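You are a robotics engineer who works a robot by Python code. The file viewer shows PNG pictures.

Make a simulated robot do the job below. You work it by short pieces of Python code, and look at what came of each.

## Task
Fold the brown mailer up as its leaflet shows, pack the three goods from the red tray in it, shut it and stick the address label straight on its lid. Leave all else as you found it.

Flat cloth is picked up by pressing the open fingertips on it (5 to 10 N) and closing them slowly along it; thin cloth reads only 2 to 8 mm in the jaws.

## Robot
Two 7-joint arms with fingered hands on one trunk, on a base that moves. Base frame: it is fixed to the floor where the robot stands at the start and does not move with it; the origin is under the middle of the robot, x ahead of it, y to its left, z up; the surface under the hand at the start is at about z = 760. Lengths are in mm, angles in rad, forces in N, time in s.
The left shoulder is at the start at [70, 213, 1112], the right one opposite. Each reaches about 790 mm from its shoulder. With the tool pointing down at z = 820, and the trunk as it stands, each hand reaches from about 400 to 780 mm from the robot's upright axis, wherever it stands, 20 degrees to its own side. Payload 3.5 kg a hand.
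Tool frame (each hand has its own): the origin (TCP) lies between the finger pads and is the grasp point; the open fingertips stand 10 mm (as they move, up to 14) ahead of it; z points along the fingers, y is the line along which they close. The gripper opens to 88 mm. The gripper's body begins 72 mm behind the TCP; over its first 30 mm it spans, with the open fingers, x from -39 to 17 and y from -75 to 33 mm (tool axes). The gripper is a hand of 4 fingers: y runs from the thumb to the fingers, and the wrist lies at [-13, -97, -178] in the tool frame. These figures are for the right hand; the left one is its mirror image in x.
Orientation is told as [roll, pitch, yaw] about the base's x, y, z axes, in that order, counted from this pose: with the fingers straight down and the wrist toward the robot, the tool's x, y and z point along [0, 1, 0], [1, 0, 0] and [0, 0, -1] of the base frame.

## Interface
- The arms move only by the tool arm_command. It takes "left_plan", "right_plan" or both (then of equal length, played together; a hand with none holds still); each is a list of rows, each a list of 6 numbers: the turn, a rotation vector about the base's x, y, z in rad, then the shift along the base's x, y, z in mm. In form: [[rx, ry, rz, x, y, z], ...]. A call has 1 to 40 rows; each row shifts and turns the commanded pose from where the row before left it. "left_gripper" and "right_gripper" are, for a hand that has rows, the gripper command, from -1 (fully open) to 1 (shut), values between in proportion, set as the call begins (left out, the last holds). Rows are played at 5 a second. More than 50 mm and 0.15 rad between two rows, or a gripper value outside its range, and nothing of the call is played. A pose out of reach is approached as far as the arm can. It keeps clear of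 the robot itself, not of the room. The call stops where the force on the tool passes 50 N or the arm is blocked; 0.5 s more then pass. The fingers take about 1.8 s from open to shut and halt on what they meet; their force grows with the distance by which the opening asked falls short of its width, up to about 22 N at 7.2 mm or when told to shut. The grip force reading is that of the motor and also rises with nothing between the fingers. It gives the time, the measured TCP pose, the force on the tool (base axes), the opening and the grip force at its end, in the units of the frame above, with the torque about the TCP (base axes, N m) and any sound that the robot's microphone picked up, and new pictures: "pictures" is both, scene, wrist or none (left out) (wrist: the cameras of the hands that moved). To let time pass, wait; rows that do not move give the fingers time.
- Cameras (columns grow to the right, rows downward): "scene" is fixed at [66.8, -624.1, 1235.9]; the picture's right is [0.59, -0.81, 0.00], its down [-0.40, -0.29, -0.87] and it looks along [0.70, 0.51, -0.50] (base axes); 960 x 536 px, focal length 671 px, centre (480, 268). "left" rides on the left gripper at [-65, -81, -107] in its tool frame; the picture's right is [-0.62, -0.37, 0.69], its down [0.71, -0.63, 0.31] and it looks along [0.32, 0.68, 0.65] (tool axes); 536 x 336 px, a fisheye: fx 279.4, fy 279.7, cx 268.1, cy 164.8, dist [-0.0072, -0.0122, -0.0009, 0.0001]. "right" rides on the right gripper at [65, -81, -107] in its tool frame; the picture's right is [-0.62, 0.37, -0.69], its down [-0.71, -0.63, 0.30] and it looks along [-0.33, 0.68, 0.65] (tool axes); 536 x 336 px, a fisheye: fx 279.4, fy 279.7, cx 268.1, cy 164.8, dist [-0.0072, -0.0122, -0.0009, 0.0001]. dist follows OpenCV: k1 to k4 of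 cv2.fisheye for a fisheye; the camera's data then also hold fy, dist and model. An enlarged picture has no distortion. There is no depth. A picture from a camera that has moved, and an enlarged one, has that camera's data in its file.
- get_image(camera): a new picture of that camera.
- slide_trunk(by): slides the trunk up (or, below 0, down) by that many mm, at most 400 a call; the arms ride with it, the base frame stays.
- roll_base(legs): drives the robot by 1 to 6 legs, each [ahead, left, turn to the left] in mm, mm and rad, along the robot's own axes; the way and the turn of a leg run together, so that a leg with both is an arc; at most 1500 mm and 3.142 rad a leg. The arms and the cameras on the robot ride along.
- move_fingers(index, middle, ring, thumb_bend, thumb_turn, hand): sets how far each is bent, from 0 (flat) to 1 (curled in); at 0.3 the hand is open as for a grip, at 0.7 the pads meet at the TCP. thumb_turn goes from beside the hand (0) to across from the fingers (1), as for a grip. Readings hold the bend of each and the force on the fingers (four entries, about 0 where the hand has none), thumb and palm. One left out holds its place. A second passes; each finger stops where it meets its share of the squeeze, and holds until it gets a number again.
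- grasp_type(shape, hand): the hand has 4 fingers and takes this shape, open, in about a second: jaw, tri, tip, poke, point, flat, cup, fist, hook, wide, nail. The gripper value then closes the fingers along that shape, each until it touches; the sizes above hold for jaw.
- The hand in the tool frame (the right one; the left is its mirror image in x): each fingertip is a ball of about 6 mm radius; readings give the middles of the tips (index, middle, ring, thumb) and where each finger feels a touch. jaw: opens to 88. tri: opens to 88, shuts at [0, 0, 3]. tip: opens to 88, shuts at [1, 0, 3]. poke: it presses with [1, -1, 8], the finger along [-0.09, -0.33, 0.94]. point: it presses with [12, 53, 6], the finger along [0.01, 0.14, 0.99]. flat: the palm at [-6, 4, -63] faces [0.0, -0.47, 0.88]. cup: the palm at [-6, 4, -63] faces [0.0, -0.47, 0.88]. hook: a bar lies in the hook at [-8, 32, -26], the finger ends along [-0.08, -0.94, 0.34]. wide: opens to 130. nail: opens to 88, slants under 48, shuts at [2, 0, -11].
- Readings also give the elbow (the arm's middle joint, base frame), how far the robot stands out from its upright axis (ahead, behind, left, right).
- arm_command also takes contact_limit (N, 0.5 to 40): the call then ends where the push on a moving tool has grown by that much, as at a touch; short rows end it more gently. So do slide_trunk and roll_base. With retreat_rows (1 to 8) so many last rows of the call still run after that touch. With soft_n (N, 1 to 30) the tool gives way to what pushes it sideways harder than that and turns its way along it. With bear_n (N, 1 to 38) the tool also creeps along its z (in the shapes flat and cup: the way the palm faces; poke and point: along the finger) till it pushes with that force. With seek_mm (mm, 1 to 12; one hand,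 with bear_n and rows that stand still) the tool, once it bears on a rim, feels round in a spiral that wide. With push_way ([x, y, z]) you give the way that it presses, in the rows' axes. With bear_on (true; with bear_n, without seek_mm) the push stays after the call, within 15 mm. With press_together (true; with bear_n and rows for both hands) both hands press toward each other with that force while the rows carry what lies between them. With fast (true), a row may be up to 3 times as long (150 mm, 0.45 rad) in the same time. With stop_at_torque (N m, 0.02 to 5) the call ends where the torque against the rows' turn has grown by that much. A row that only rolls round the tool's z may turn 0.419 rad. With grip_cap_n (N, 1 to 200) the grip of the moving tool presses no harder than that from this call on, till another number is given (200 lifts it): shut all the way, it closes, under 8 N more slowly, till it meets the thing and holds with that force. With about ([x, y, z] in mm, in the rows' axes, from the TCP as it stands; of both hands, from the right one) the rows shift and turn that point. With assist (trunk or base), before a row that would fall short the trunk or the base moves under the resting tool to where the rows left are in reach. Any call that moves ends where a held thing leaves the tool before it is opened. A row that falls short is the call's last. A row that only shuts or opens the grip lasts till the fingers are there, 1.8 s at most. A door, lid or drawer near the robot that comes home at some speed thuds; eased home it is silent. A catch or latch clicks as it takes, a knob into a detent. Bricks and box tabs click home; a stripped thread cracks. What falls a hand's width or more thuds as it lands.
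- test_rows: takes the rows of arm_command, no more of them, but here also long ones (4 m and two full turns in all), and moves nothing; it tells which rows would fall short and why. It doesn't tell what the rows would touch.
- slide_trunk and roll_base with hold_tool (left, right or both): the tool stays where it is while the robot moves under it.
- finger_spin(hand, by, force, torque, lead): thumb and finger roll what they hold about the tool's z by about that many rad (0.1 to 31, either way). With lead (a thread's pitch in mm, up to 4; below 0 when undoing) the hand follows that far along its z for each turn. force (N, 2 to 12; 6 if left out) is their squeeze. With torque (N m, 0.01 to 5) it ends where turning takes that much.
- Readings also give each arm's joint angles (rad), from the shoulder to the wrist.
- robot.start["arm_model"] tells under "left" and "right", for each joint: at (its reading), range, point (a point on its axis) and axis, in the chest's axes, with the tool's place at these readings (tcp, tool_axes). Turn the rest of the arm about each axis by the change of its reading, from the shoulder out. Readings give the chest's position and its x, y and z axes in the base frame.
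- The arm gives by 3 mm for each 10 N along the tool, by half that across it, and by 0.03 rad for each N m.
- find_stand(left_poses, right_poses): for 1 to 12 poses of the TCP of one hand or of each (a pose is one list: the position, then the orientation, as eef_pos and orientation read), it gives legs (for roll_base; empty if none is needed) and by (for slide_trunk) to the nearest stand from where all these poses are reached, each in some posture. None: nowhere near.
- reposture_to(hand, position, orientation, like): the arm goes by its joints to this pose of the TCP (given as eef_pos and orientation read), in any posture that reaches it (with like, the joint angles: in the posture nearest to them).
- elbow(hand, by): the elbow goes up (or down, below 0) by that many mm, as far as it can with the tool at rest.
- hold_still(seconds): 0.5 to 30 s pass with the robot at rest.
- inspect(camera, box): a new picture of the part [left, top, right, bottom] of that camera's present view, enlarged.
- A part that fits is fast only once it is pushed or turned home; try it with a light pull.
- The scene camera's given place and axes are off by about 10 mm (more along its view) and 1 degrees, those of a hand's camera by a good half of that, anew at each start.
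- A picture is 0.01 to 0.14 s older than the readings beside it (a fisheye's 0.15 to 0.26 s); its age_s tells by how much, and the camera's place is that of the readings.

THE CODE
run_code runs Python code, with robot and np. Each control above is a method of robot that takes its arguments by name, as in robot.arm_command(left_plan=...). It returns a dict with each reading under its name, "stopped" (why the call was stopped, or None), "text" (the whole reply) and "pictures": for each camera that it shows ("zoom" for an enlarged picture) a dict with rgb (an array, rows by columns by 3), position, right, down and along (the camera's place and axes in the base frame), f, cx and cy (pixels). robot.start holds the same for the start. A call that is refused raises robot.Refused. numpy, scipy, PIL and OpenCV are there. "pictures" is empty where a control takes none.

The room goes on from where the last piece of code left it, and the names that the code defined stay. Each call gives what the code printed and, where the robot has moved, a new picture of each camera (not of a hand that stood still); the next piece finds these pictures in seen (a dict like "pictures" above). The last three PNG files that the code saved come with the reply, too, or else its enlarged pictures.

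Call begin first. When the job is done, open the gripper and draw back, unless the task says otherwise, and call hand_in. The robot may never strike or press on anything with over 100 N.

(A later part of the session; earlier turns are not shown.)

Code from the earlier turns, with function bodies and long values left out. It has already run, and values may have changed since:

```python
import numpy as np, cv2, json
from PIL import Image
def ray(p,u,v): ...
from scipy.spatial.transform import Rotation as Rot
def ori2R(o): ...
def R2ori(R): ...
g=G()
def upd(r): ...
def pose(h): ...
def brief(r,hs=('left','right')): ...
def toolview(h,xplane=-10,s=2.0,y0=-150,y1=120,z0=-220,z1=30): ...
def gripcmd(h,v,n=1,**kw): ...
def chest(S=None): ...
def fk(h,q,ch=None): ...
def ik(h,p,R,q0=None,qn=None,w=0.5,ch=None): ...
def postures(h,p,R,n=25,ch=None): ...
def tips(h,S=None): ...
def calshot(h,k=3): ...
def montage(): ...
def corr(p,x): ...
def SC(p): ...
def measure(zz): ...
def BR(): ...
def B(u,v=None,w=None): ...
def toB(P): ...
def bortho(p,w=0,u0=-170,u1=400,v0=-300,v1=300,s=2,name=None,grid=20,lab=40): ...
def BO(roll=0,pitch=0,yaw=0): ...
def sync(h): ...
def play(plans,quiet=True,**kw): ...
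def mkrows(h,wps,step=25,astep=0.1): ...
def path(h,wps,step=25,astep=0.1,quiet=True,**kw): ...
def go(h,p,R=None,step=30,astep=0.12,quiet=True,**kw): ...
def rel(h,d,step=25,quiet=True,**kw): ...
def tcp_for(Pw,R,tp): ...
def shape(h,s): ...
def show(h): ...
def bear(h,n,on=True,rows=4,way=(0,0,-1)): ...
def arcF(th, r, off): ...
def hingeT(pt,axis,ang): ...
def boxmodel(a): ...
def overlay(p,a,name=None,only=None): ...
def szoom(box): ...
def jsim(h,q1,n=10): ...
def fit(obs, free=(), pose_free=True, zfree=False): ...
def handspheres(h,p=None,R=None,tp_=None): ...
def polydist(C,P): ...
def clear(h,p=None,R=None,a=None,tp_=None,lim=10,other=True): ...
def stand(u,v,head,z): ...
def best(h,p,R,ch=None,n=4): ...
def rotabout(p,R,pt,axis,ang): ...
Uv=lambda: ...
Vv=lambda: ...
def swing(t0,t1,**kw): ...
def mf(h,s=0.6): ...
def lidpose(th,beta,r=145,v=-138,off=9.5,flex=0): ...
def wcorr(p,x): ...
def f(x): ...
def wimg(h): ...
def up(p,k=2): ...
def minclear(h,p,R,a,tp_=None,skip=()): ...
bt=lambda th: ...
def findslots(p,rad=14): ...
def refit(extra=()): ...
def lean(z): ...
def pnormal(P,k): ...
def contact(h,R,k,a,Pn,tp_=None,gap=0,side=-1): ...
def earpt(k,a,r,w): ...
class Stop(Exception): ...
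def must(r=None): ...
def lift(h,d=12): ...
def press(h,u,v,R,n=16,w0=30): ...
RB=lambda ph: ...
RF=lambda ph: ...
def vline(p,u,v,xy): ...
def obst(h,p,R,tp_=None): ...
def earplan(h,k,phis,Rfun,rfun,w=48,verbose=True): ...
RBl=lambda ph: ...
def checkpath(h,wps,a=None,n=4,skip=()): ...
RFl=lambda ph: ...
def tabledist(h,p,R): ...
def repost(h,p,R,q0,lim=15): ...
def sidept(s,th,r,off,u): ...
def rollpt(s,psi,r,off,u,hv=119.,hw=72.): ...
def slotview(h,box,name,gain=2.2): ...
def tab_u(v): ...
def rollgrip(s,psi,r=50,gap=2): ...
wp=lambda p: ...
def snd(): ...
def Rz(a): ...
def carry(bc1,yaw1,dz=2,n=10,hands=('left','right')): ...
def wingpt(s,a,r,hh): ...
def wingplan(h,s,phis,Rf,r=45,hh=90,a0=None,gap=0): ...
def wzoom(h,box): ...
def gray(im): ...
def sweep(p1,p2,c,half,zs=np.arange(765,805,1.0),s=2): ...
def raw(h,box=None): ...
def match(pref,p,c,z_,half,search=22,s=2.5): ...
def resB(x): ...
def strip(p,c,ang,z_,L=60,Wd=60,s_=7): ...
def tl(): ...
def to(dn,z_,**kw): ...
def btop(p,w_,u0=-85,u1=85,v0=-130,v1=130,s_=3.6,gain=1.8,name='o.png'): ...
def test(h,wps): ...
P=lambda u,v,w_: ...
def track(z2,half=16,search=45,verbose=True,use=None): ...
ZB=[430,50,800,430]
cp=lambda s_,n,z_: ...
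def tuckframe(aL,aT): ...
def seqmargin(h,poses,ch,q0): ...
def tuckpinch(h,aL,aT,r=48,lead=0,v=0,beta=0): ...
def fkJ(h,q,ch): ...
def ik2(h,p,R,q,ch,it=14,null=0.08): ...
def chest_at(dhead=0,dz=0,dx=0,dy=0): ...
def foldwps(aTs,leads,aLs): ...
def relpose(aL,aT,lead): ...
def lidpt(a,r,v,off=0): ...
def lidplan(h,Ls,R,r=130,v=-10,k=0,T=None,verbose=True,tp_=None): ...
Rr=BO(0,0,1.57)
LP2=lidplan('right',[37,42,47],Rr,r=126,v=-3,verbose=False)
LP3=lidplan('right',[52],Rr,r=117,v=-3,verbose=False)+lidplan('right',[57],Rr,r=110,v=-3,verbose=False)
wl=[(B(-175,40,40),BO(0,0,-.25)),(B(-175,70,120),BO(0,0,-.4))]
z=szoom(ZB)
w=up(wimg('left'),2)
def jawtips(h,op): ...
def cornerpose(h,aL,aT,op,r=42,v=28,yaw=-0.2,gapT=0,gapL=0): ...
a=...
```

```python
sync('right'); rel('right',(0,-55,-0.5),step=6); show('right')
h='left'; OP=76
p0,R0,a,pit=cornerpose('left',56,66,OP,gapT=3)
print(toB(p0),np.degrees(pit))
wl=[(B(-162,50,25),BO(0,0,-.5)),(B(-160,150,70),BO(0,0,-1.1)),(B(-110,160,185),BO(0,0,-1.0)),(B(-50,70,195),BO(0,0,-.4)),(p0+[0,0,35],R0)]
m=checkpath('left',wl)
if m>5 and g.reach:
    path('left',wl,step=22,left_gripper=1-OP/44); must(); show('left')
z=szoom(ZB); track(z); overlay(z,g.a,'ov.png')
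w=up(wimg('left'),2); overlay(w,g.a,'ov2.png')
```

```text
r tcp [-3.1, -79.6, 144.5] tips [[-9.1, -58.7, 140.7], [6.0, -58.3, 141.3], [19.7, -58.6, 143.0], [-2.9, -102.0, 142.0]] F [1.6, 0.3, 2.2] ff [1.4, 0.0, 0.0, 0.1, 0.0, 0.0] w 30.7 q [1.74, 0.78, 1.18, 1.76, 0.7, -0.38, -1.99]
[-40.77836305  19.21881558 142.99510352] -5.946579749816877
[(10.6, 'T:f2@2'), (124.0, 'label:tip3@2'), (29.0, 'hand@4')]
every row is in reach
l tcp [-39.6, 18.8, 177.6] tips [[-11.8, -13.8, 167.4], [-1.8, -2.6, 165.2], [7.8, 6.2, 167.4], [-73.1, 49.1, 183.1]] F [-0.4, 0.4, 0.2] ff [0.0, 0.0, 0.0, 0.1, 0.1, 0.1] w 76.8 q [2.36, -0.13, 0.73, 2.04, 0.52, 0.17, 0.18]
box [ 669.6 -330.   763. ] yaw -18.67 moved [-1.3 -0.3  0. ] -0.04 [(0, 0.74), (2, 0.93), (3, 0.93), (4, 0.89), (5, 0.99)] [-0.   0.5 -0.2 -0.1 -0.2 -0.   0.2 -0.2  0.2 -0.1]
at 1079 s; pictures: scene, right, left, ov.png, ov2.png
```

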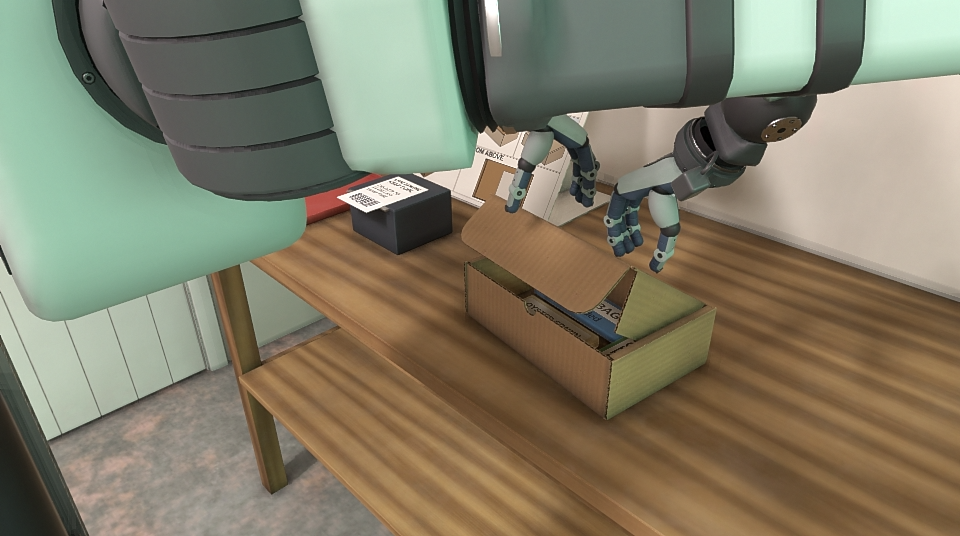

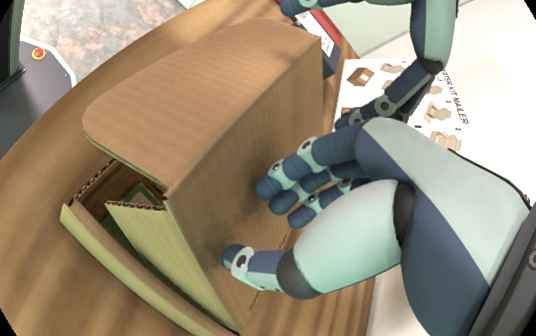

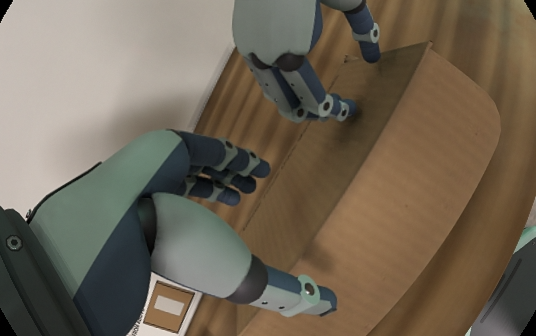

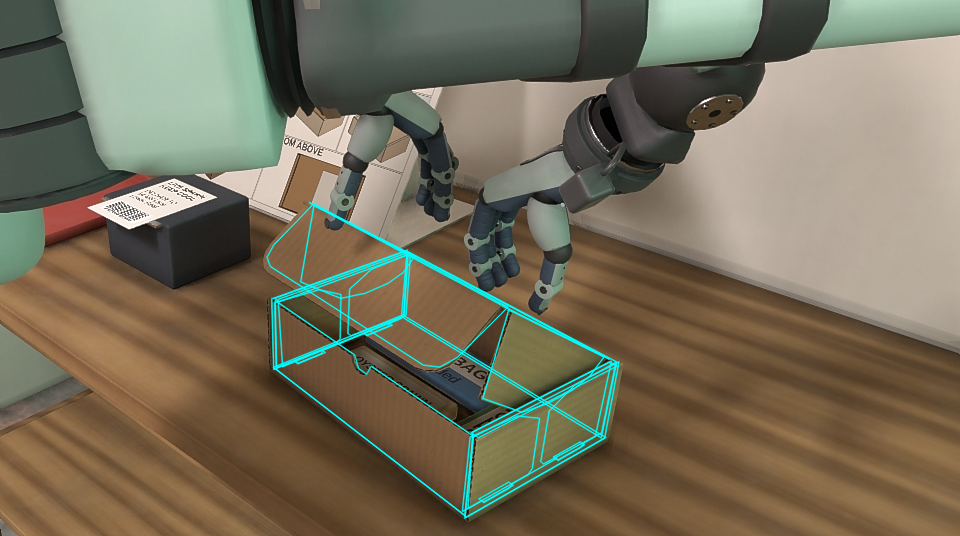

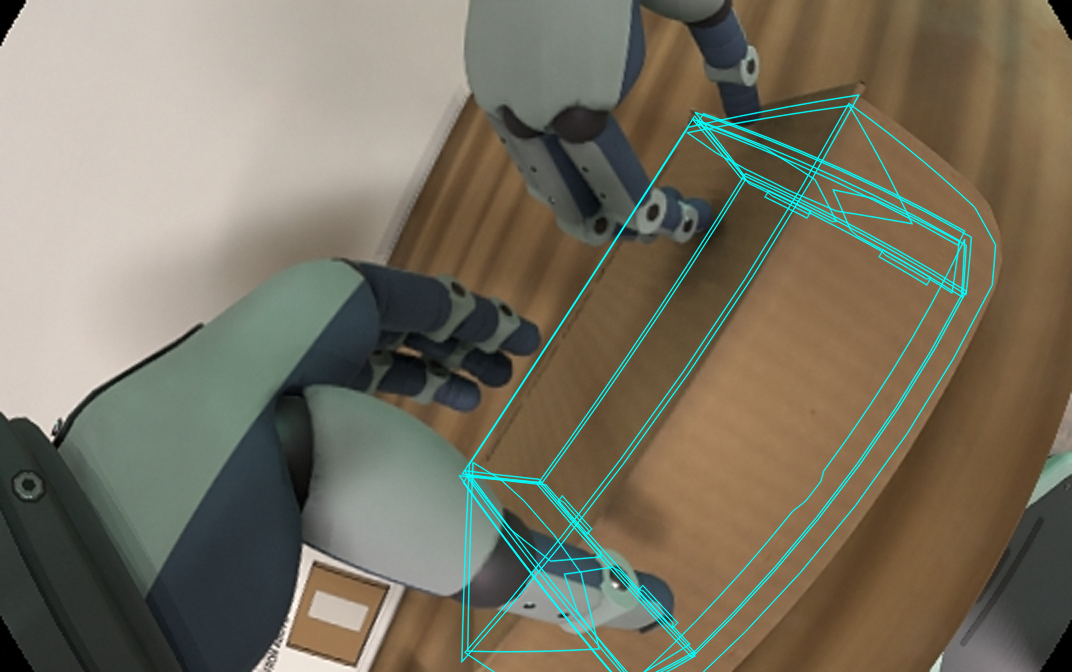

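```python
print(R2ori(BR().T@pose('left')[1]),R2ori(BR().T@g.cmd['left'][1]),R2ori(BR().T@R0),R2ori(BR().T@wl[-1][1]))
print(g.S['text'][:900])
```

```text
[-0.018       0.105      -0.19907302] [0.00046291 0.03228965 0.16885463] [0.         0.         0.32592698] [0.         0.         0.32592698]
t: 1079.4
left_eef_pos: [639.4, -299.6, 940.6]
left_orientation: [-0.018, 0.105, -0.525]
left_force: [-0.3, 0.5, 0.2]
left_ft_torque: [-0.02, 0.03, 0.0]
left_gripper_width: 76.8
left_gripper_force: 0.1
left_shape: jaw
left_bend: [0.35, 0.35, 0.35, 0.34, 0.98]
left_finger forces: [0.0, 0.0, 0.0, 0.1, 0.1, 0.1]
left_fingertips: [[-5.3, 43.7, 2.8], [9.8, 44.0, 3.6], [22.5, 44.8, 0.0], [0.3, -45.4, 2.8]]
left_joint angles: [2.361, -0.131, 0.726, 2.039, 0.518, 0.168, 0.178]
left_elbow: [540.1, -95.6, 1375.1]
right_eef_pos: [642.4, -404.9, 907.7]
right_orientation: [0.001, 0.001, 1.277]
right_force: [0.5, -0.2, 1.2]
right_ft_torque: [0.02, 0.0, -0.01]
right_gripper_width: 31.1
right_gripper_force: 0.2
right_shape: jaw
right_bend: [0.56, 0.56, 0.56, 0.56, 1.0]
right_finger forces: [1.3, 0.0, 0.1, 0.1, 0.0, 0.1]
right_fingertips: [[5.4, 21.1, 3.8], [-9.7, 21.1, 3.1], [-23.4, 20.3, 1.4], [0.5, -2
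at 1079 s; pictures: none, as the robot has not moved
```

```python
R0=np.array([[0,1,0],[1,0,0],[0,0,-1]],float).T
import types
used=set()
for n_,f_ in list(globals().items()):
    if isinstance(f_,types.FunctionType) and f_.__globals__ is globals():
        def names(co):
            s_=set(co.co_names)
            for c_ in co.co_consts:
                if isinstance(c_,types.CodeType): s_|=names(c_)
            return s_
        used|={x for x in names(f_.__code__) if x in globals() and not callable(globals()[x]) and not isinstance(globals()[x],types.ModuleType)}
print(sorted(used))
sync('left'); show('left'); show('right'); print(R2ori(BR().T@g.cmd['right'][1]),toB(g.cmd['right'][0]))
```

```text
['AM', 'AX', 'BP', 'HZ', 'LM', 'OBST', 'R0', 'R0_', 'RR0', 'Rj', 'Rq', 'S', 'T', 'TAB', 'TB_', 'TV', 'XS', 'XW', 'a', 'aL0', 'cal', 'cc', 'e_', 'g', 'h', 'hp', 'line', 'n_', 'obsB', 'ok', 'p0', 'pp0', 'robot', 'sc0', 'tp', 'tpj', 'views', 'x']
l tcp [-38.4, 19.1, 177.6] tips [[2.9, 5.3, 170.3], [6.1, 20.1, 169.2], [9.7, 32.3, 172.5], [-82.9, 28.3, 179.6]] F [-0.4, 0.4, 0.2] ff [0.0, 0.0, 0.0, 0.1, 0.1, 0.1] w 76.8 q [2.36, -0.13, 0.73, 2.04, 0.52, 0.17, 0.18]
r tcp [-1.8, -79.7, 144.7] tips [[-7.9, -58.8, 140.9], [7.2, -58.3, 141.6], [20.9, -58.7, 143.3], [-1.6, -102.0, 142.2]] F [0.5, -0.0, 1.2] ff [1.3, 0.0, 0.1, 0.1, 0.0, 0.1] w 31.1 q [1.73, 0.78, 1.19, 1.77, 0.71, -0.37, -2.0]
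[3.00000000e-03 1.00000000e-03 1.60492698e+00] [ -4.32970186 -78.36440612 146.1       ]
at 1079 s; pictures: none, as the robot has not moved
```

```python
pc,Rc_,a,pit=cornerpose('left',57.5,66,OP,gapT=3)
go('left',pc+[0,0,8],Rc_,step=8,contact_limit=3); must()
go('left',pc,Rc_,step=2,contact_limit=4); show('left'); show('right'); g.a['L']=57
Rb=BO(0,0,1.52)
sync('right'); rel('right',(8,0,12),step=5); show('left')
wr=[(B(60,-90,165),Rb),(B(112,-30,130),Rb),(B(110,12,60),Rb)]
m=checkpath('right',wr)
if m>4 and g.reach:
    path('right',wr,step=18,right_gripper=-1); must(); show('right')
z=szoom(ZB); track(z); overlay(z,g.a,'ov.png')
pb,_,who=contact('right',Rb,'B',g.a,np.array([78,12,55]),gap=0); print(toB(pb),who); clear('right',pb,Rb,lim=20)
```

```text
l tcp [-43.4, 20.8, 141.1] tips [[-2.0, 6.6, 135.3], [1.3, 21.3, 134.2], [5.0, 33.6, 137.5], [-87.8, 30.4, 141.5]] F [0.2, -0.2, 0.4] ff [0.0, 0.1, 0.1, 0.0, 0.5, 0.0] w 76.8 q [2.27, -0.18, 0.68, 2.05, 0.51, 0.31, 0.2]
r tcp [-2.1, -79.4, 144.5] tips [[-8.2, -58.5, 140.6], [6.9, -58.0, 141.3], [20.6, -58.4, 143.0], [-1.9, -101.7, 142.1]] F [0.4, 0.3, 1.7] ff [0.6, 0.1, 0.0, 0.0, 0.0, 0.1] w 30.8 q [1.73, 0.78, 1.19, 1.77, 0.71, -0.37, -2.0]
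l tcp [-43.4, 21.0, 141.2] tips [[-2.0, 6.8, 135.4], [1.3, 21.5, 134.3], [4.9, 33.8, 137.6], [-87.6, 29.8, 142.2]] F [-0.1, -0.6, 0.3] ff [0.0, 0.1, 0.1, 0.0, 0.9, 0.0] w 74.9 q [2.27, -0.18, 0.68, 2.05, 0.51, 0.31, 0.2]
[(19.5, 'L:f0@2'), (180.0, 'leaf:f2@2'), (31.0, 'hand@0')]
every row is in reach
r tcp [109.5, 11.7, 58.6] tips [[106.7, 60.7, 56.8], [120.8, 60.3, 56.3], [134.6, 60.6, 59.2], [107.2, -39.0, 57.4]] F [-0.5, -0.3, 0.5] ff [0.0, 0.0, 0.1, 0.0, 0.1, 0.1] w 84.4 q [1.5, 0.22, 1.08, 0.92, 0.52, -0.59, -2.0]
box [ 669.6 -329.8  763. ] yaw -18.85 moved [-0.   0.1  0. ] -0.17 [(0, 0.81), (2, 0.96), (3, 0.98), (4, 0.92), (5, 0.99)] [ 0.1  0.2 -0.  -0.1  0.  -0.1 -0.   0.  -0.   0.1]
[92.01304243 12.         54.65013831] thumb
B:f0 3,tip0 5,f1 18,tip1 19,thumb 3,tip3 6 | L:f0 3,tip0 13,f1 18,thumb 3,tip3 13 | table tip1 49 | hand cam-f0 43
at 1087 s; pictures: scene, right, left, ov.png
```

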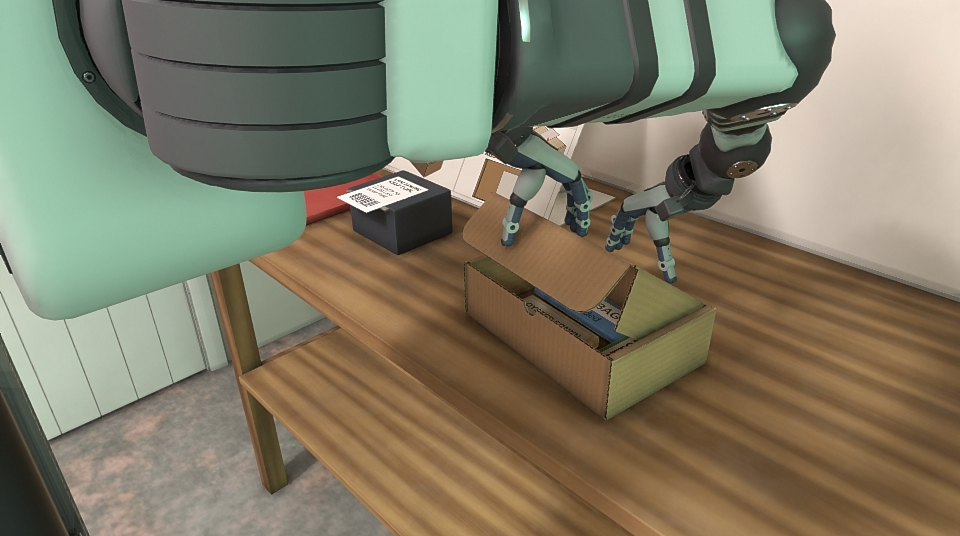

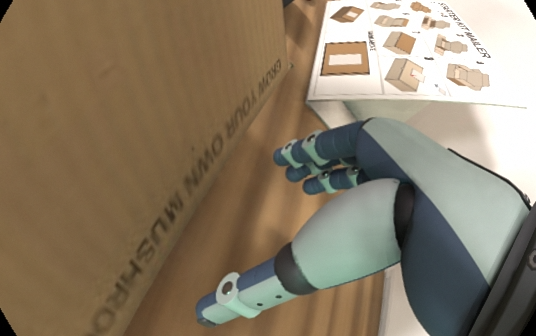

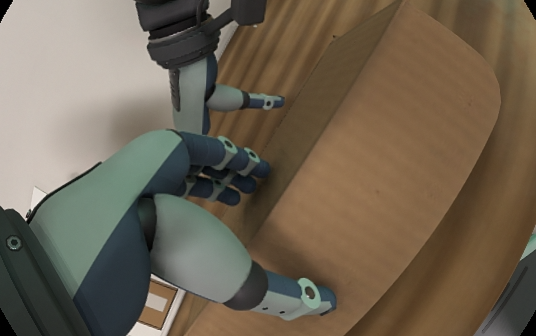

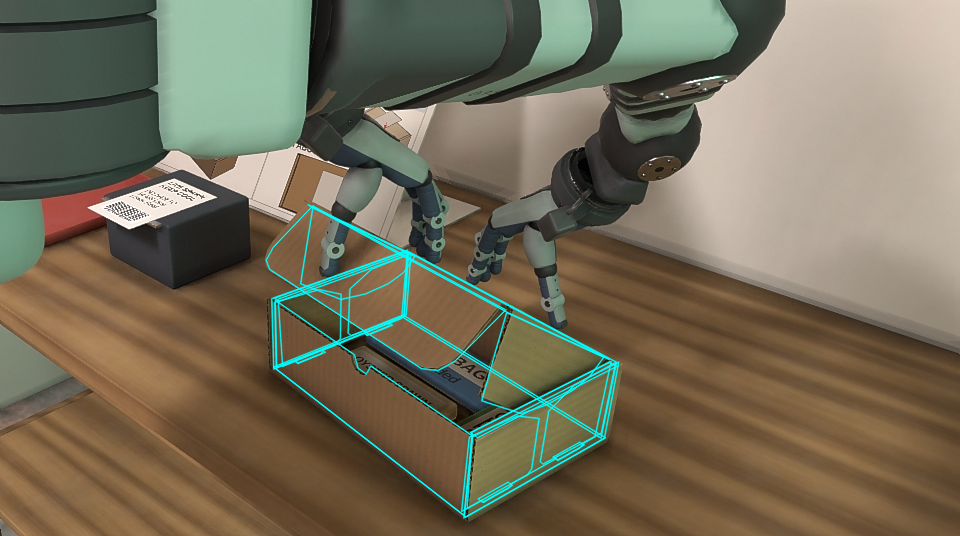

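```python
go('right',pb+Uv()*5,Rb,step=8); go('right',pb-Uv()*0.5,Rb,step=2,contact_limit=1.5); show('right')
for aL,aT in ((58.5,76),(60,85),(61.5,92)):
    p,R,a,pit=cornerpose('left',aL,aT,OP,gapT=1.5,r=41)
    go('left',p,R,step=3,astep=0.04,contact_limit=9); print(aL,aT,end=' '); show('left')
    if not g.ok: break
show('right')
z=szoom(ZB); track(z)
ZC=[520,230,680,400]
z2=szoom(ZC); overlay(z2,a,'ov.png',only=('T','L','F','Wr')); Image.fromarray(z2['rgb']).save('z.png')
```

```text
r tcp [91.4, 11.9, 54.4] tips [[88.5, 60.9, 52.6], [102.6, 60.5, 52.2], [116.4, 60.8, 55.1], [89.3, -38.9, 53.2]] F [-0.3, -0.0, -0.4] ff [0.1, 0.0, 0.1, 0.1, 0.0, 0.1] w 84.4 q [1.49, 0.29, 1.14, 1.05, 0.55, -0.48, -2.01]
  >> stopped in row 3 (left hand): the held thing left the tool; the commanded pose is now the measured one
58.5 76 l tcp [-38.2, 20.8, 133.7] tips [[4.0, 7.4, 130.1], [6.0, 21.4, 130.1], [9.6, 34.3, 133.5], [-81.9, 29.6, 132.6]] F [-0.5, -0.4, 0.6] ff [0.1, 0.0, 0.0, 0.1, 1.2, 0.0] w 73.8 q [2.25, -0.22, 0.67, 2.05, 0.54, 0.39, 0.24]
r tcp [91.3, 11.9, 54.4] tips [[88.3, 60.9, 52.6], [102.4, 60.6, 52.2], [116.3, 60.9, 55.1], [89.2, -38.8, 53.2]] F [0.4, -0.1, 0.6] ff [0.0, 0.1, 0.0, 0.0, 0.1, 0.0] w 84.4 q [1.49, 0.29, 1.14, 1.05, 0.55, -0.49, -2.01]
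box [ 670.7 -330.2  763. ] yaw -18.92 moved [ 1.1 -0.1  0. ] -0.07 [(0, 0.82), (2, 0.93), (3, 0.96), (4, 0.94), (5, 0.99)] [ 0.2 -0.2 -0.1  0.3 -0.   0.3 -0.1 -0.3 -0.1 -0.2]
at 1091 s; pictures: scene, right, left, ov.png, z.png
```

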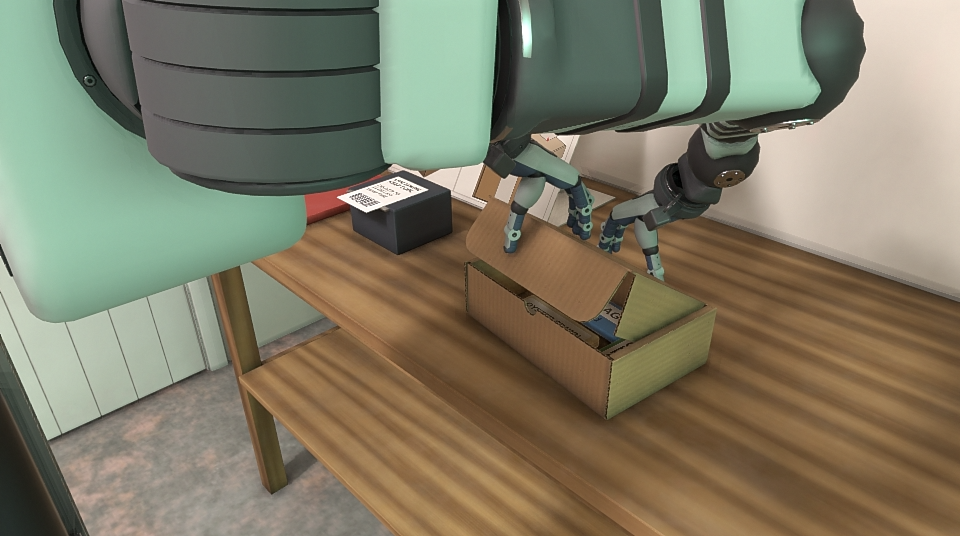

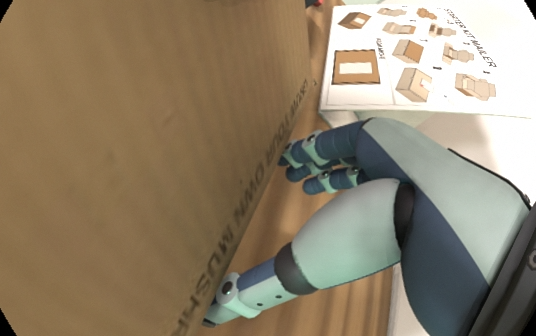

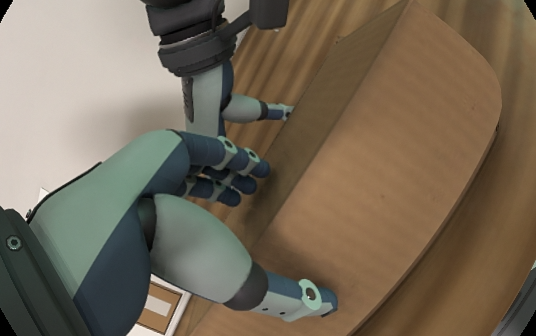

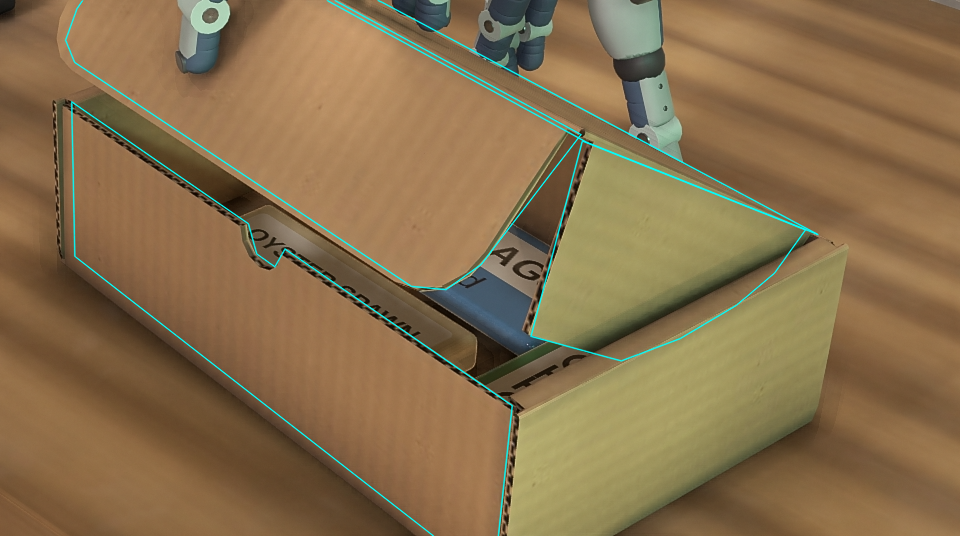

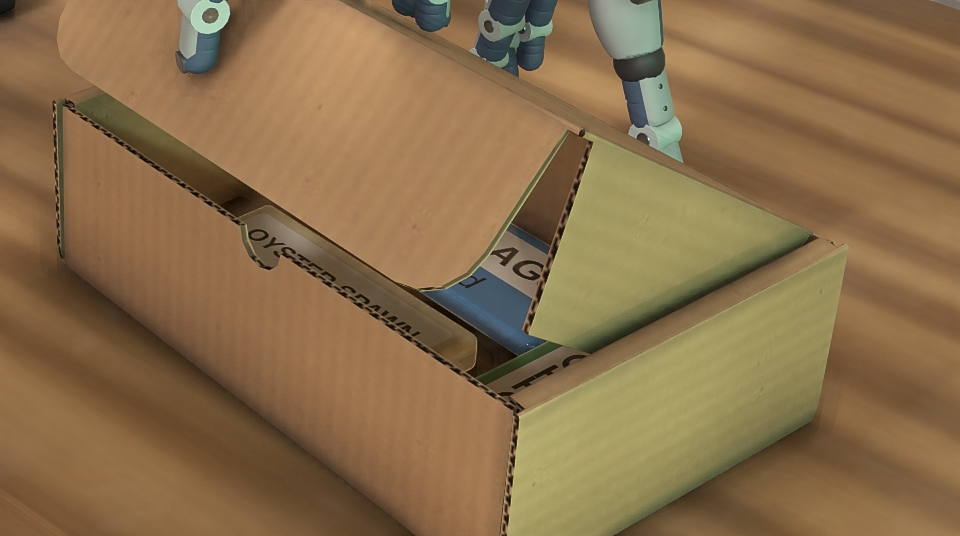

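```python
for aL,aT in ((59.5,85),(61,92),(62,97)):
    p,R,a,pit=cornerpose('left',aL,aT,OP,gapT=1.0,r=41)
    for tr in range(2):
        go('left',p,R,step=3,astep=0.04,contact_limit=9)
        if g.ok or 'held thing' not in str(g.S['stopped']): break
    print(aL,aT,end=' '); show('left')
    if not g.ok: break
show('right')
z=szoom(ZB); track(z)
z2=szoom(ZC); overlay(z2,a,'ov.png',only=('T','L','F','Wr')); Image.fromarray(z2['rgb']).save('z.png')
w=wzoom('left',[340,0,536,300]); overlay(w,a,'ov2.png',only=('T','L','F'))
```

```text
59.5 85 l tcp [-36.6, 19.0, 126.9] tips [[5.8, 5.6, 125.2], [7.7, 19.6, 125.3], [11.1, 32.6, 128.8], [-81.9, 29.3, 123.0]] F [-2.0, 0.0, 1.8] ff [0.0, 0.0, 0.0, 0.1, 2.1, 0.1] w 76.0 q [2.2, -0.21, 0.7, 2.05, 0.61, 0.48, 0.24]
61 92 l tcp [-35.2, 19.0, 120.8] tips [[7.1, 5.6, 121.1], [9.1, 19.6, 121.4], [12.4, 32.5, 125.0], [-78.4, 28.1, 116.1]] F [-2.1, 0.6, 1.2] ff [0.0, 0.0, 0.0, 0.0, 2.9, 0.1] w 75.5 q [2.13, -0.19, 0.72, 2.05, 0.69, 0.57, 0.25]
62 97 l tcp [-33.9, 18.8, 117.9] tips [[8.4, 5.3, 119.2], [10.4, 19.2, 119.4], [13.6, 32.2, 123.1], [-78.3, 27.2, 111.7]] F [-2.9, 0.5, 1.0] ff [0.1, 0.2, 0.0, 0.1, 3.4, 0.1] w 75.4 q [2.11, -0.21, 0.71, 2.05, 0.69, 0.61, 0.26]
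r tcp [90.4, 12.3, 54.7] tips [[87.4, 61.3, 52.9], [101.5, 61.0, 52.5], [115.3, 61.2, 55.4], [88.9, -42.0, 56.4]] F [2.5, 0.0, 0.6] ff [1.1, 0.0, 0.0, 0.1, 1.1, 0.0] w 85.6 q [1.49, 0.29, 1.14, 1.04, 0.55, -0.49, -2.02]
box [ 674.4 -332.6  763. ] yaw -19.14 moved [ 4.3 -1.   0. ] -0.22 [(0, 0.72), (2, 0.9), (3, 0.94), (4, 0.92), (5, 0.98)] [22.2  0.5 -0.3 -0.2  0.5  0.7 -0.5 -0.2 -0.7 -0.2]
at 1094 s; pictures: scene, left, ov.png, z.png, ov2.png
```

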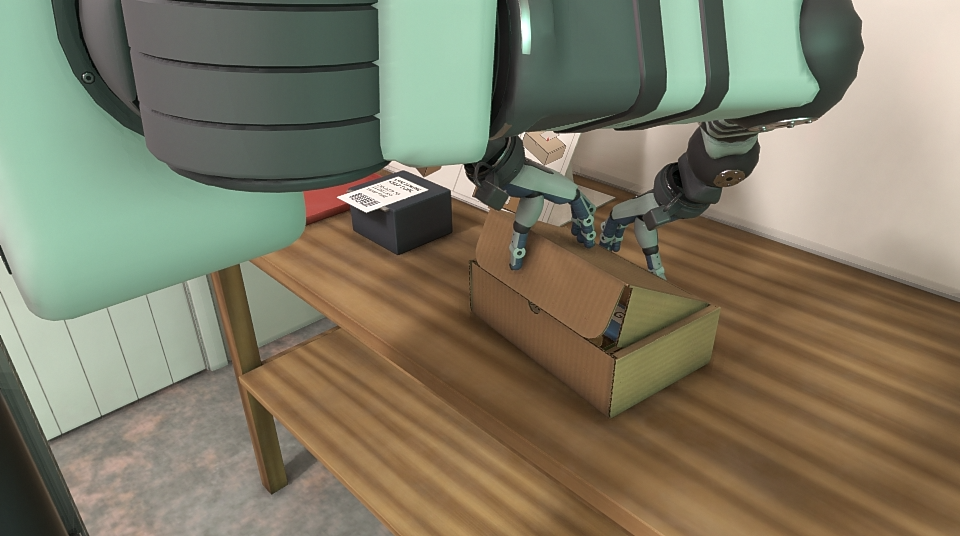

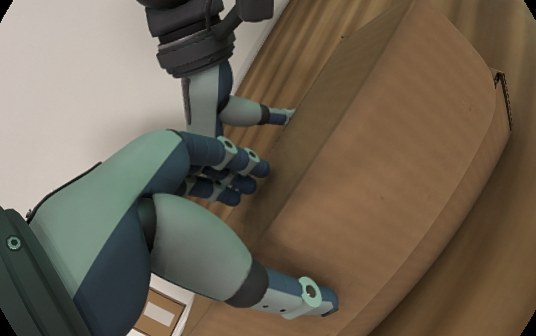

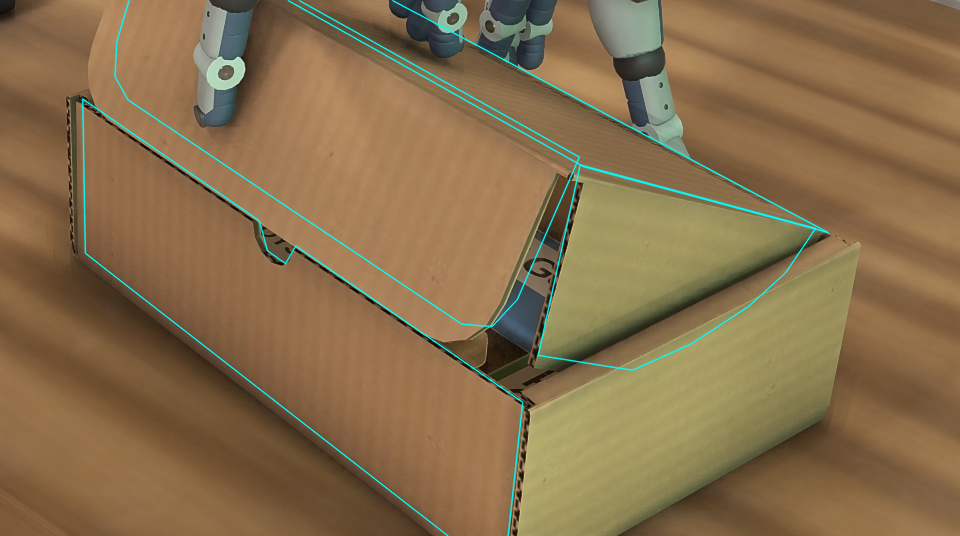

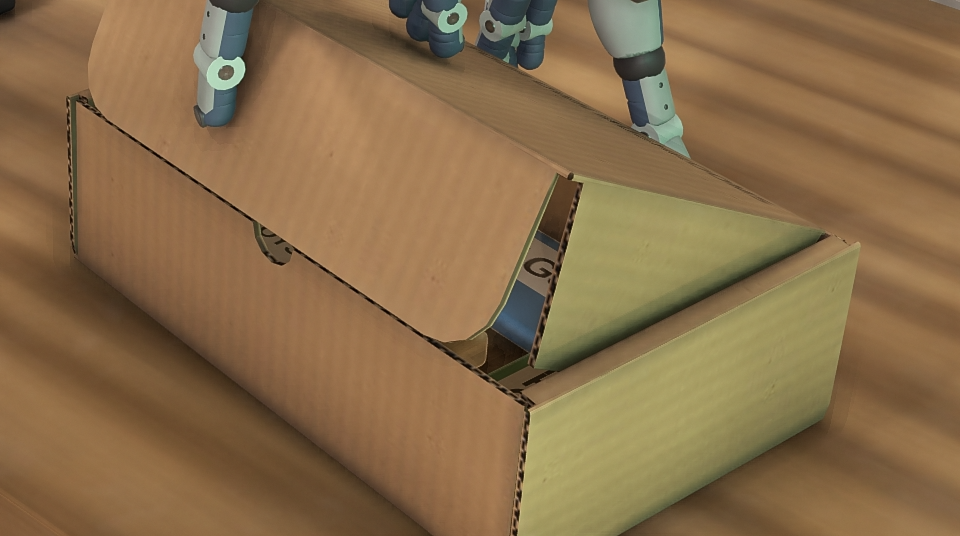

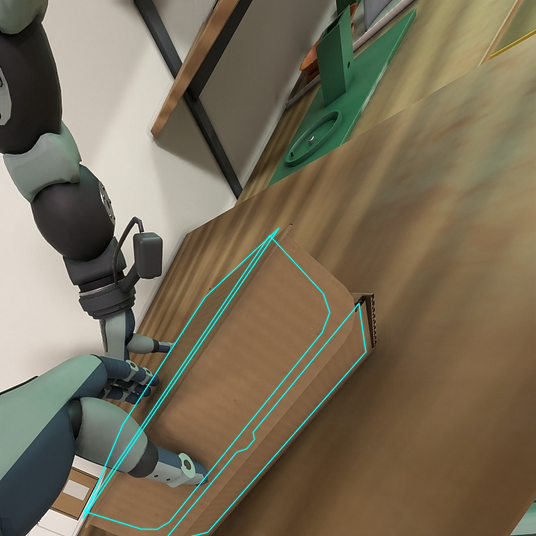

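```python
g.a.update(L=64,T=93)
fit([(z2,'L',1,(577,179)),(z2,'Wr',5,(535,366)),(z2,'T',3,(441,342)),(z2,'T',1,(500,318)),(w,'T',1,(349,286)),(w,'L',1,(291,227))],free=('L','T'),pose_free=False)
M=boxmodel(g.a); print('tip inner',M['T'][3].round(1),'wall top inner',M['F'][1].round(1))
overlay(z2,g.a,'ov.png',only=('T','L','F','Wr'))
z3=szoom([515,285,635,365]); Image.fromarray(z3['rgb']).save('z.png')
w2=wzoom('left',[440,40,536,150]); Image.fromarray(w2['rgb']).save('ov2.png')
```

```text
bc [ 674.4 -332.6  763. ] yaw -19.14 {'L': np.float64(63.6), 'T': np.float64(83.1)} res [ 0.2  0.1  0.5 -0.3 -4.2 -2.9 -3.1 -2.8 -2.   6.2 -5.3  4.7]
tip inner [-89.3 -90.   85.1] wall top inner [ -75.6 -119.    70. ]
at 1094 s; pictures: ov.png, z.png, ov2.png
```

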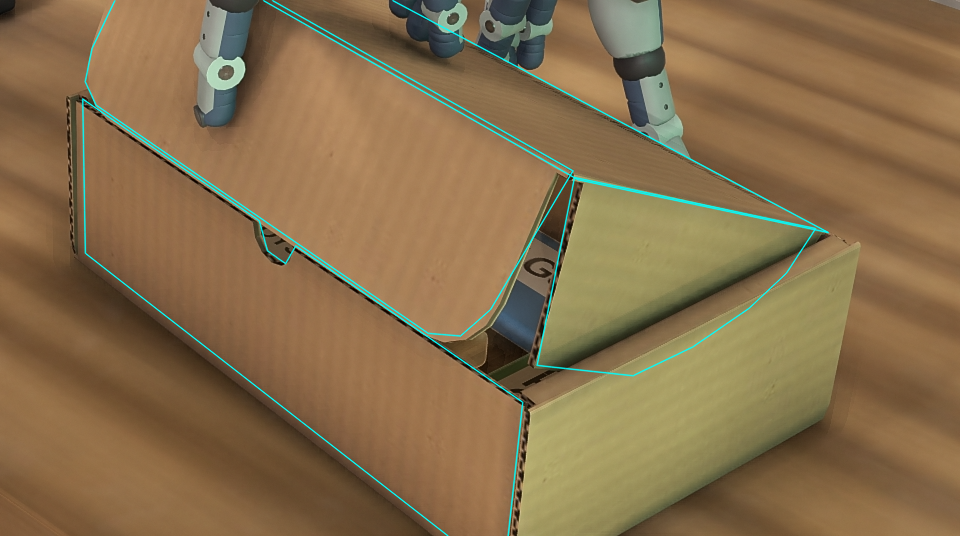

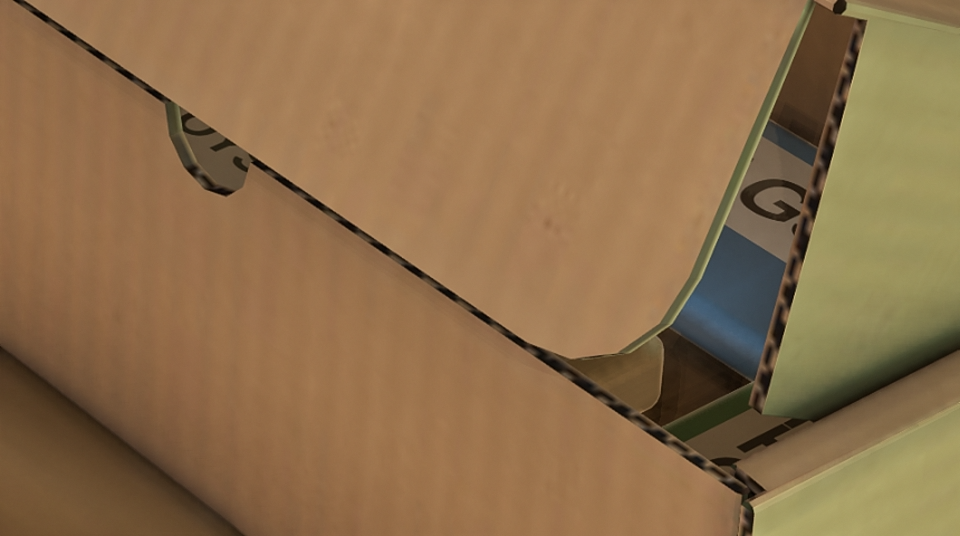

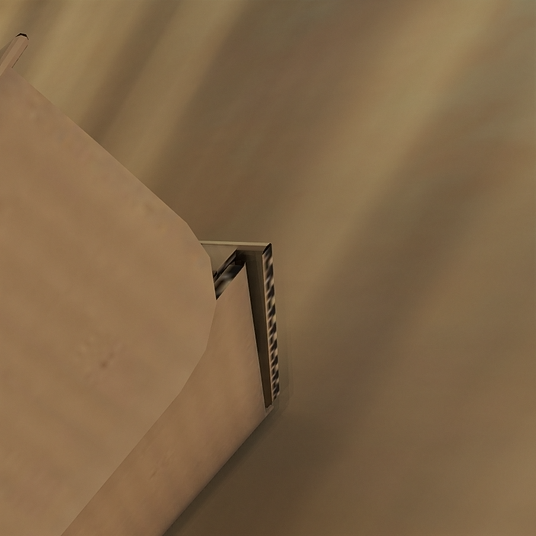

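```python
DL=2.0
def cornerpose(h,aL,aT,op,r=42,v=28,yaw=-0.2,gapT=0,gapL=0):
    a,c,d,nout=tuckframe(aL,aT); l0=lidpt(a,0,0); nl=lidpt(a,0,0,1)-l0; dl=lidpt(a,1,0)-l0
    Pt=c+dl*DL+d*r+nout*(9.2+gapT)+[0,v,0]; T=jawtips(h,op)
    def mk(pit):
        R=BR()@Rot.from_rotvec([0,-pit,0]).as_matrix()@ori2R([0,0,yaw]); return tcp_for(B(Pt),R,T[3]),R
    def f(pit):
        p,R=mk(pit); return ((toB(p+T[:3]@R.T)-l0)@nl).min()-9.2-gapL
    from scipy.optimize import brentq
    pit=brentq(f,-0.7,0.9); p,R=mk(pit); return p,R,a,pit
def cgo(aL,aT,gapT=-1.5,gapL=0,r=38):
    p,R,a,pit=cornerpose('left',aL,aT,OP,gapT=gapT,gapL=gapL,r=r,v=27)
    for tr in range(2):
        go('left',p,R,step=2,astep=0.03,contact_limit=9)
        if g.ok or 'held thing' not in str(g.S['stopped']): break
    print(aL,aT,toB(p).round(1),end=' '); show('left'); return a
def look(a):
    z=szoom(ZB); track(z,use=(2,3,4,5))
    z2=szoom(ZC); overlay(z2,a,'ov.png',only=('T','L','F','Wr'))
    z3=szoom([500,270,660,370]); Image.fromarray(z3['rgb']).save('z.png')
    w2=wzoom('left',[400,30,536,190]); Image.fromarray(w2['rgb']).save('ov2.png'); return z2,w2
print(toB(cornerpose('left',63.6,90,OP,gapT=-1.5,r=38,v=27)[0]),toB(g.cmd['left'][0]))
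a=cgo(63.5,95); a=cgo(64,99); show('right'); z2,w2=look(a)
```

```text
[-34.94013668  18.21881558 116.57616961] [-36.13485799  20.0792983  116.50236027]
63.5 95 [-32.1  18.2 115.1] l tcp [-33.5, 18.1, 116.0] tips [[8.8, 4.5, 116.6], [10.7, 18.5, 116.8], [14.0, 31.5, 120.4], [-78.8, 28.5, 110.5]] F [-2.9, 1.4, 2.3] ff [0.0, 0.0, 0.1, 0.1, 3.7, 0.0] w 74.3 q [2.11, -0.2, 0.7, 2.02, 0.66, 0.58, 0.22]
64 99 [-30.2  18.2 112.9] l tcp [-31.8, 17.8, 112.6] tips [[10.6, 4.3, 113.3], [12.5, 18.3, 113.6], [15.8, 31.2, 117.3], [-73.8, 26.8, 105.2]] F [-3.4, 2.0, 1.0] ff [0.3, 0.0, 0.0, 0.0, 4.2, 0.0] w 74.6 q [2.1, -0.21, 0.7, 2.02, 0.67, 0.58, 0.22]
r tcp [86.4, 13.2, 54.7] tips [[83.2, 62.2, 52.9], [97.3, 61.9, 52.4], [111.1, 62.2, 55.3], [83.8, -41.7, 56.9]] F [4.0, -1.6, -0.2] ff [1.2, 0.0, 0.1, 0.0, 1.6, 0.0] w 85.6 q [1.49, 0.29, 1.14, 1.04, 0.55, -0.49, -2.02]
box [ 675.1 -333.3  763. ] yaw -19.28 moved [ 0.9 -0.4  0. ] -0.14 [(2, 0.91), (3, 0.95), (4, 0.91), (5, 0.98)] [-0.4 -0.4  0.3  0.5 -0.3 -0.1  0.4 -0.1]
at 1096 s; pictures: scene, left, ov.png, z.png, ov2.png
```

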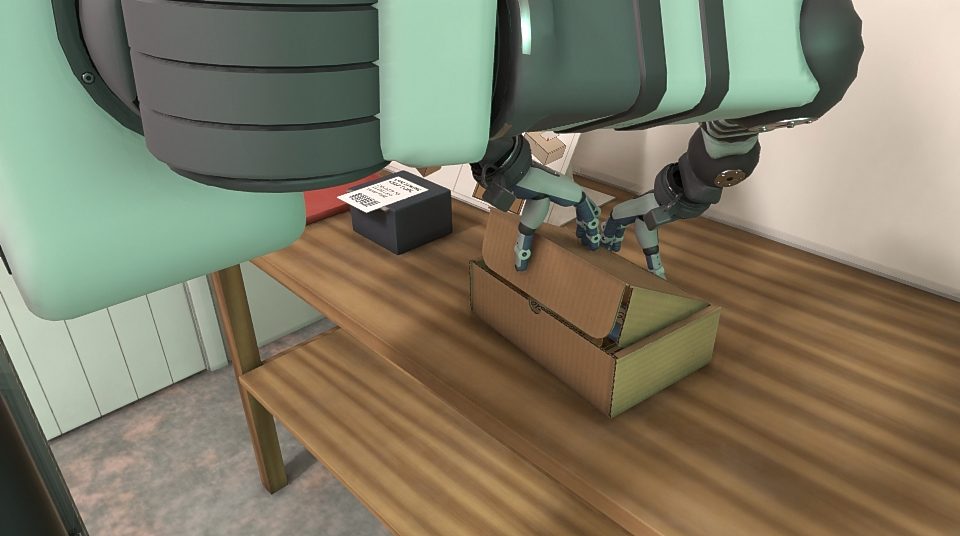

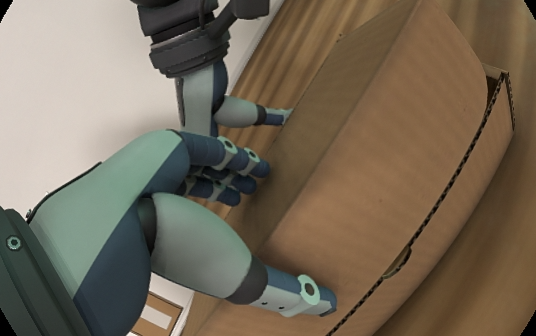

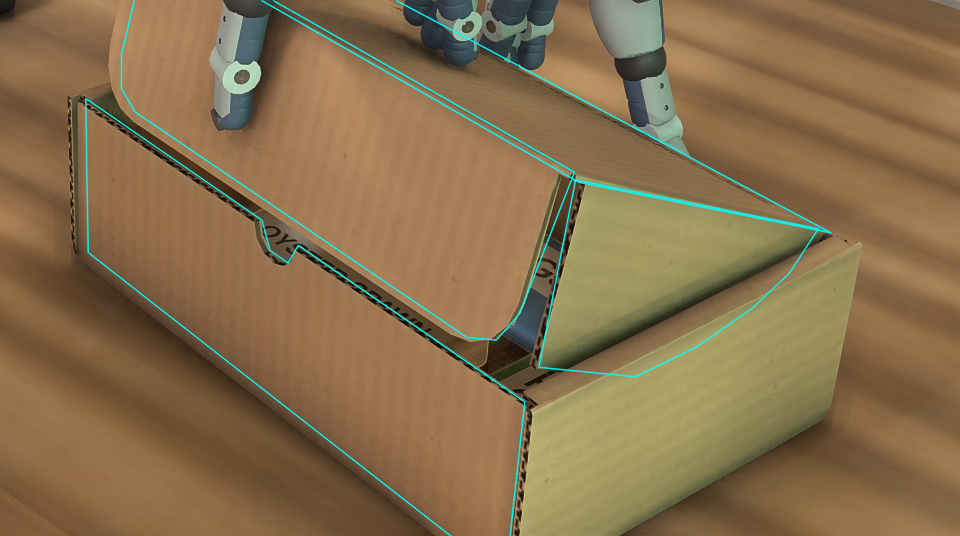

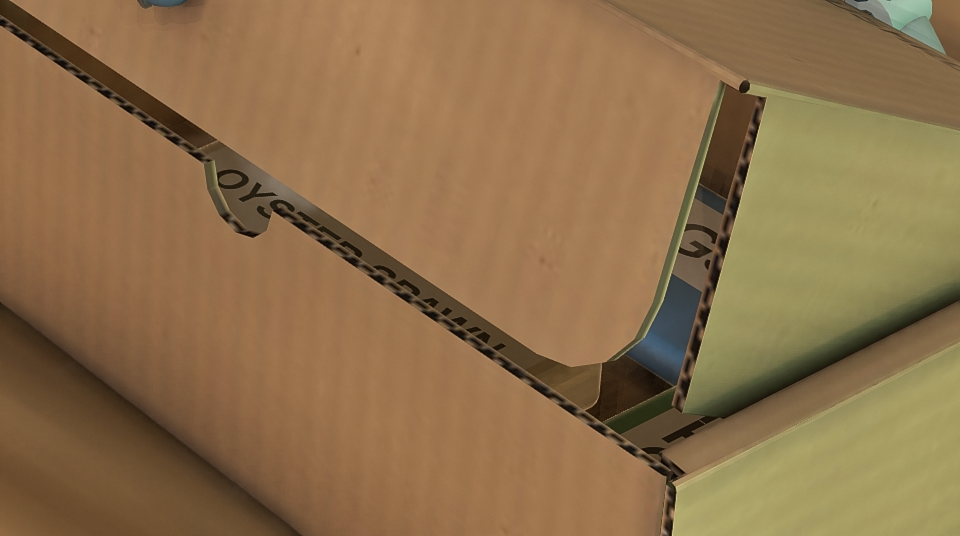

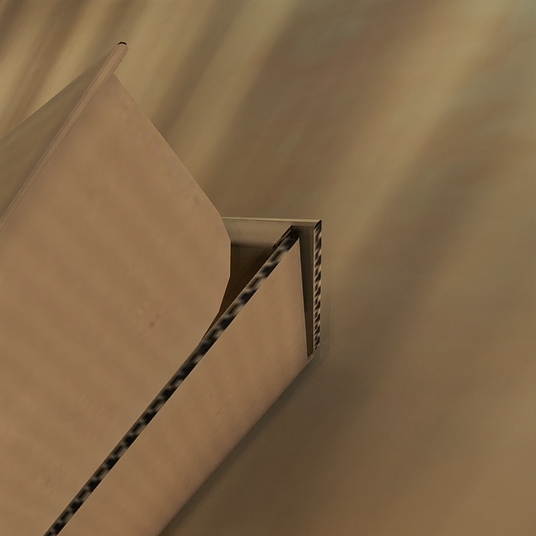

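```python
def uwline(p,uv):
    o,d=ray(p,*uv); o=toB(o); d=d@BR(); return o[[0,2]],d[[0,2]]/np.linalg.norm(d[[0,2]])
def tri2(l1,l2):
    t=np.linalg.solve(np.c_[l1[1],-l2[1]],l2[0]-l1[0]); return l1[0]+t[0]*l1[1]
def edges(p,pt0,pt1,n=200):
    xs=np.linspace(pt0,pt1,n); im=gray(p['rgb']); return xs,cv2.remap(im,xs[None,:,0].astype(np.float32),xs[None,:,1].astype(np.float32),cv2.INTER_LINEAR)[0]
z3=szoom([500,270,660,370])
print('tip',tri2(uwline(z3,(470,310)),uwline(w2,(160,388))).round(1),'wall inner',tri2(uwline(z3,(455,319)),uwline(w2,(162,390))).round(1),'wall outer',tri2(uwline(z3,(451,326)),uwline(w2,(168,397))).round(1))
Image.fromarray(np.hstack([cv2.resize(z3['rgb'][280:360,420:520],None,fx=6,fy=6,interpolation=cv2.INTER_CUBIC),cv2.resize(w2['rgb'][350:430,110:210],None,fx=6,fy=6,interpolation=cv2.INTER_CUBIC)])).save('o.png')
```

```text
tip [-77.  77.] wall inner [-75.6  71.3] wall outer [-77.8  71.3]
at 1096 s; pictures: o.png
```

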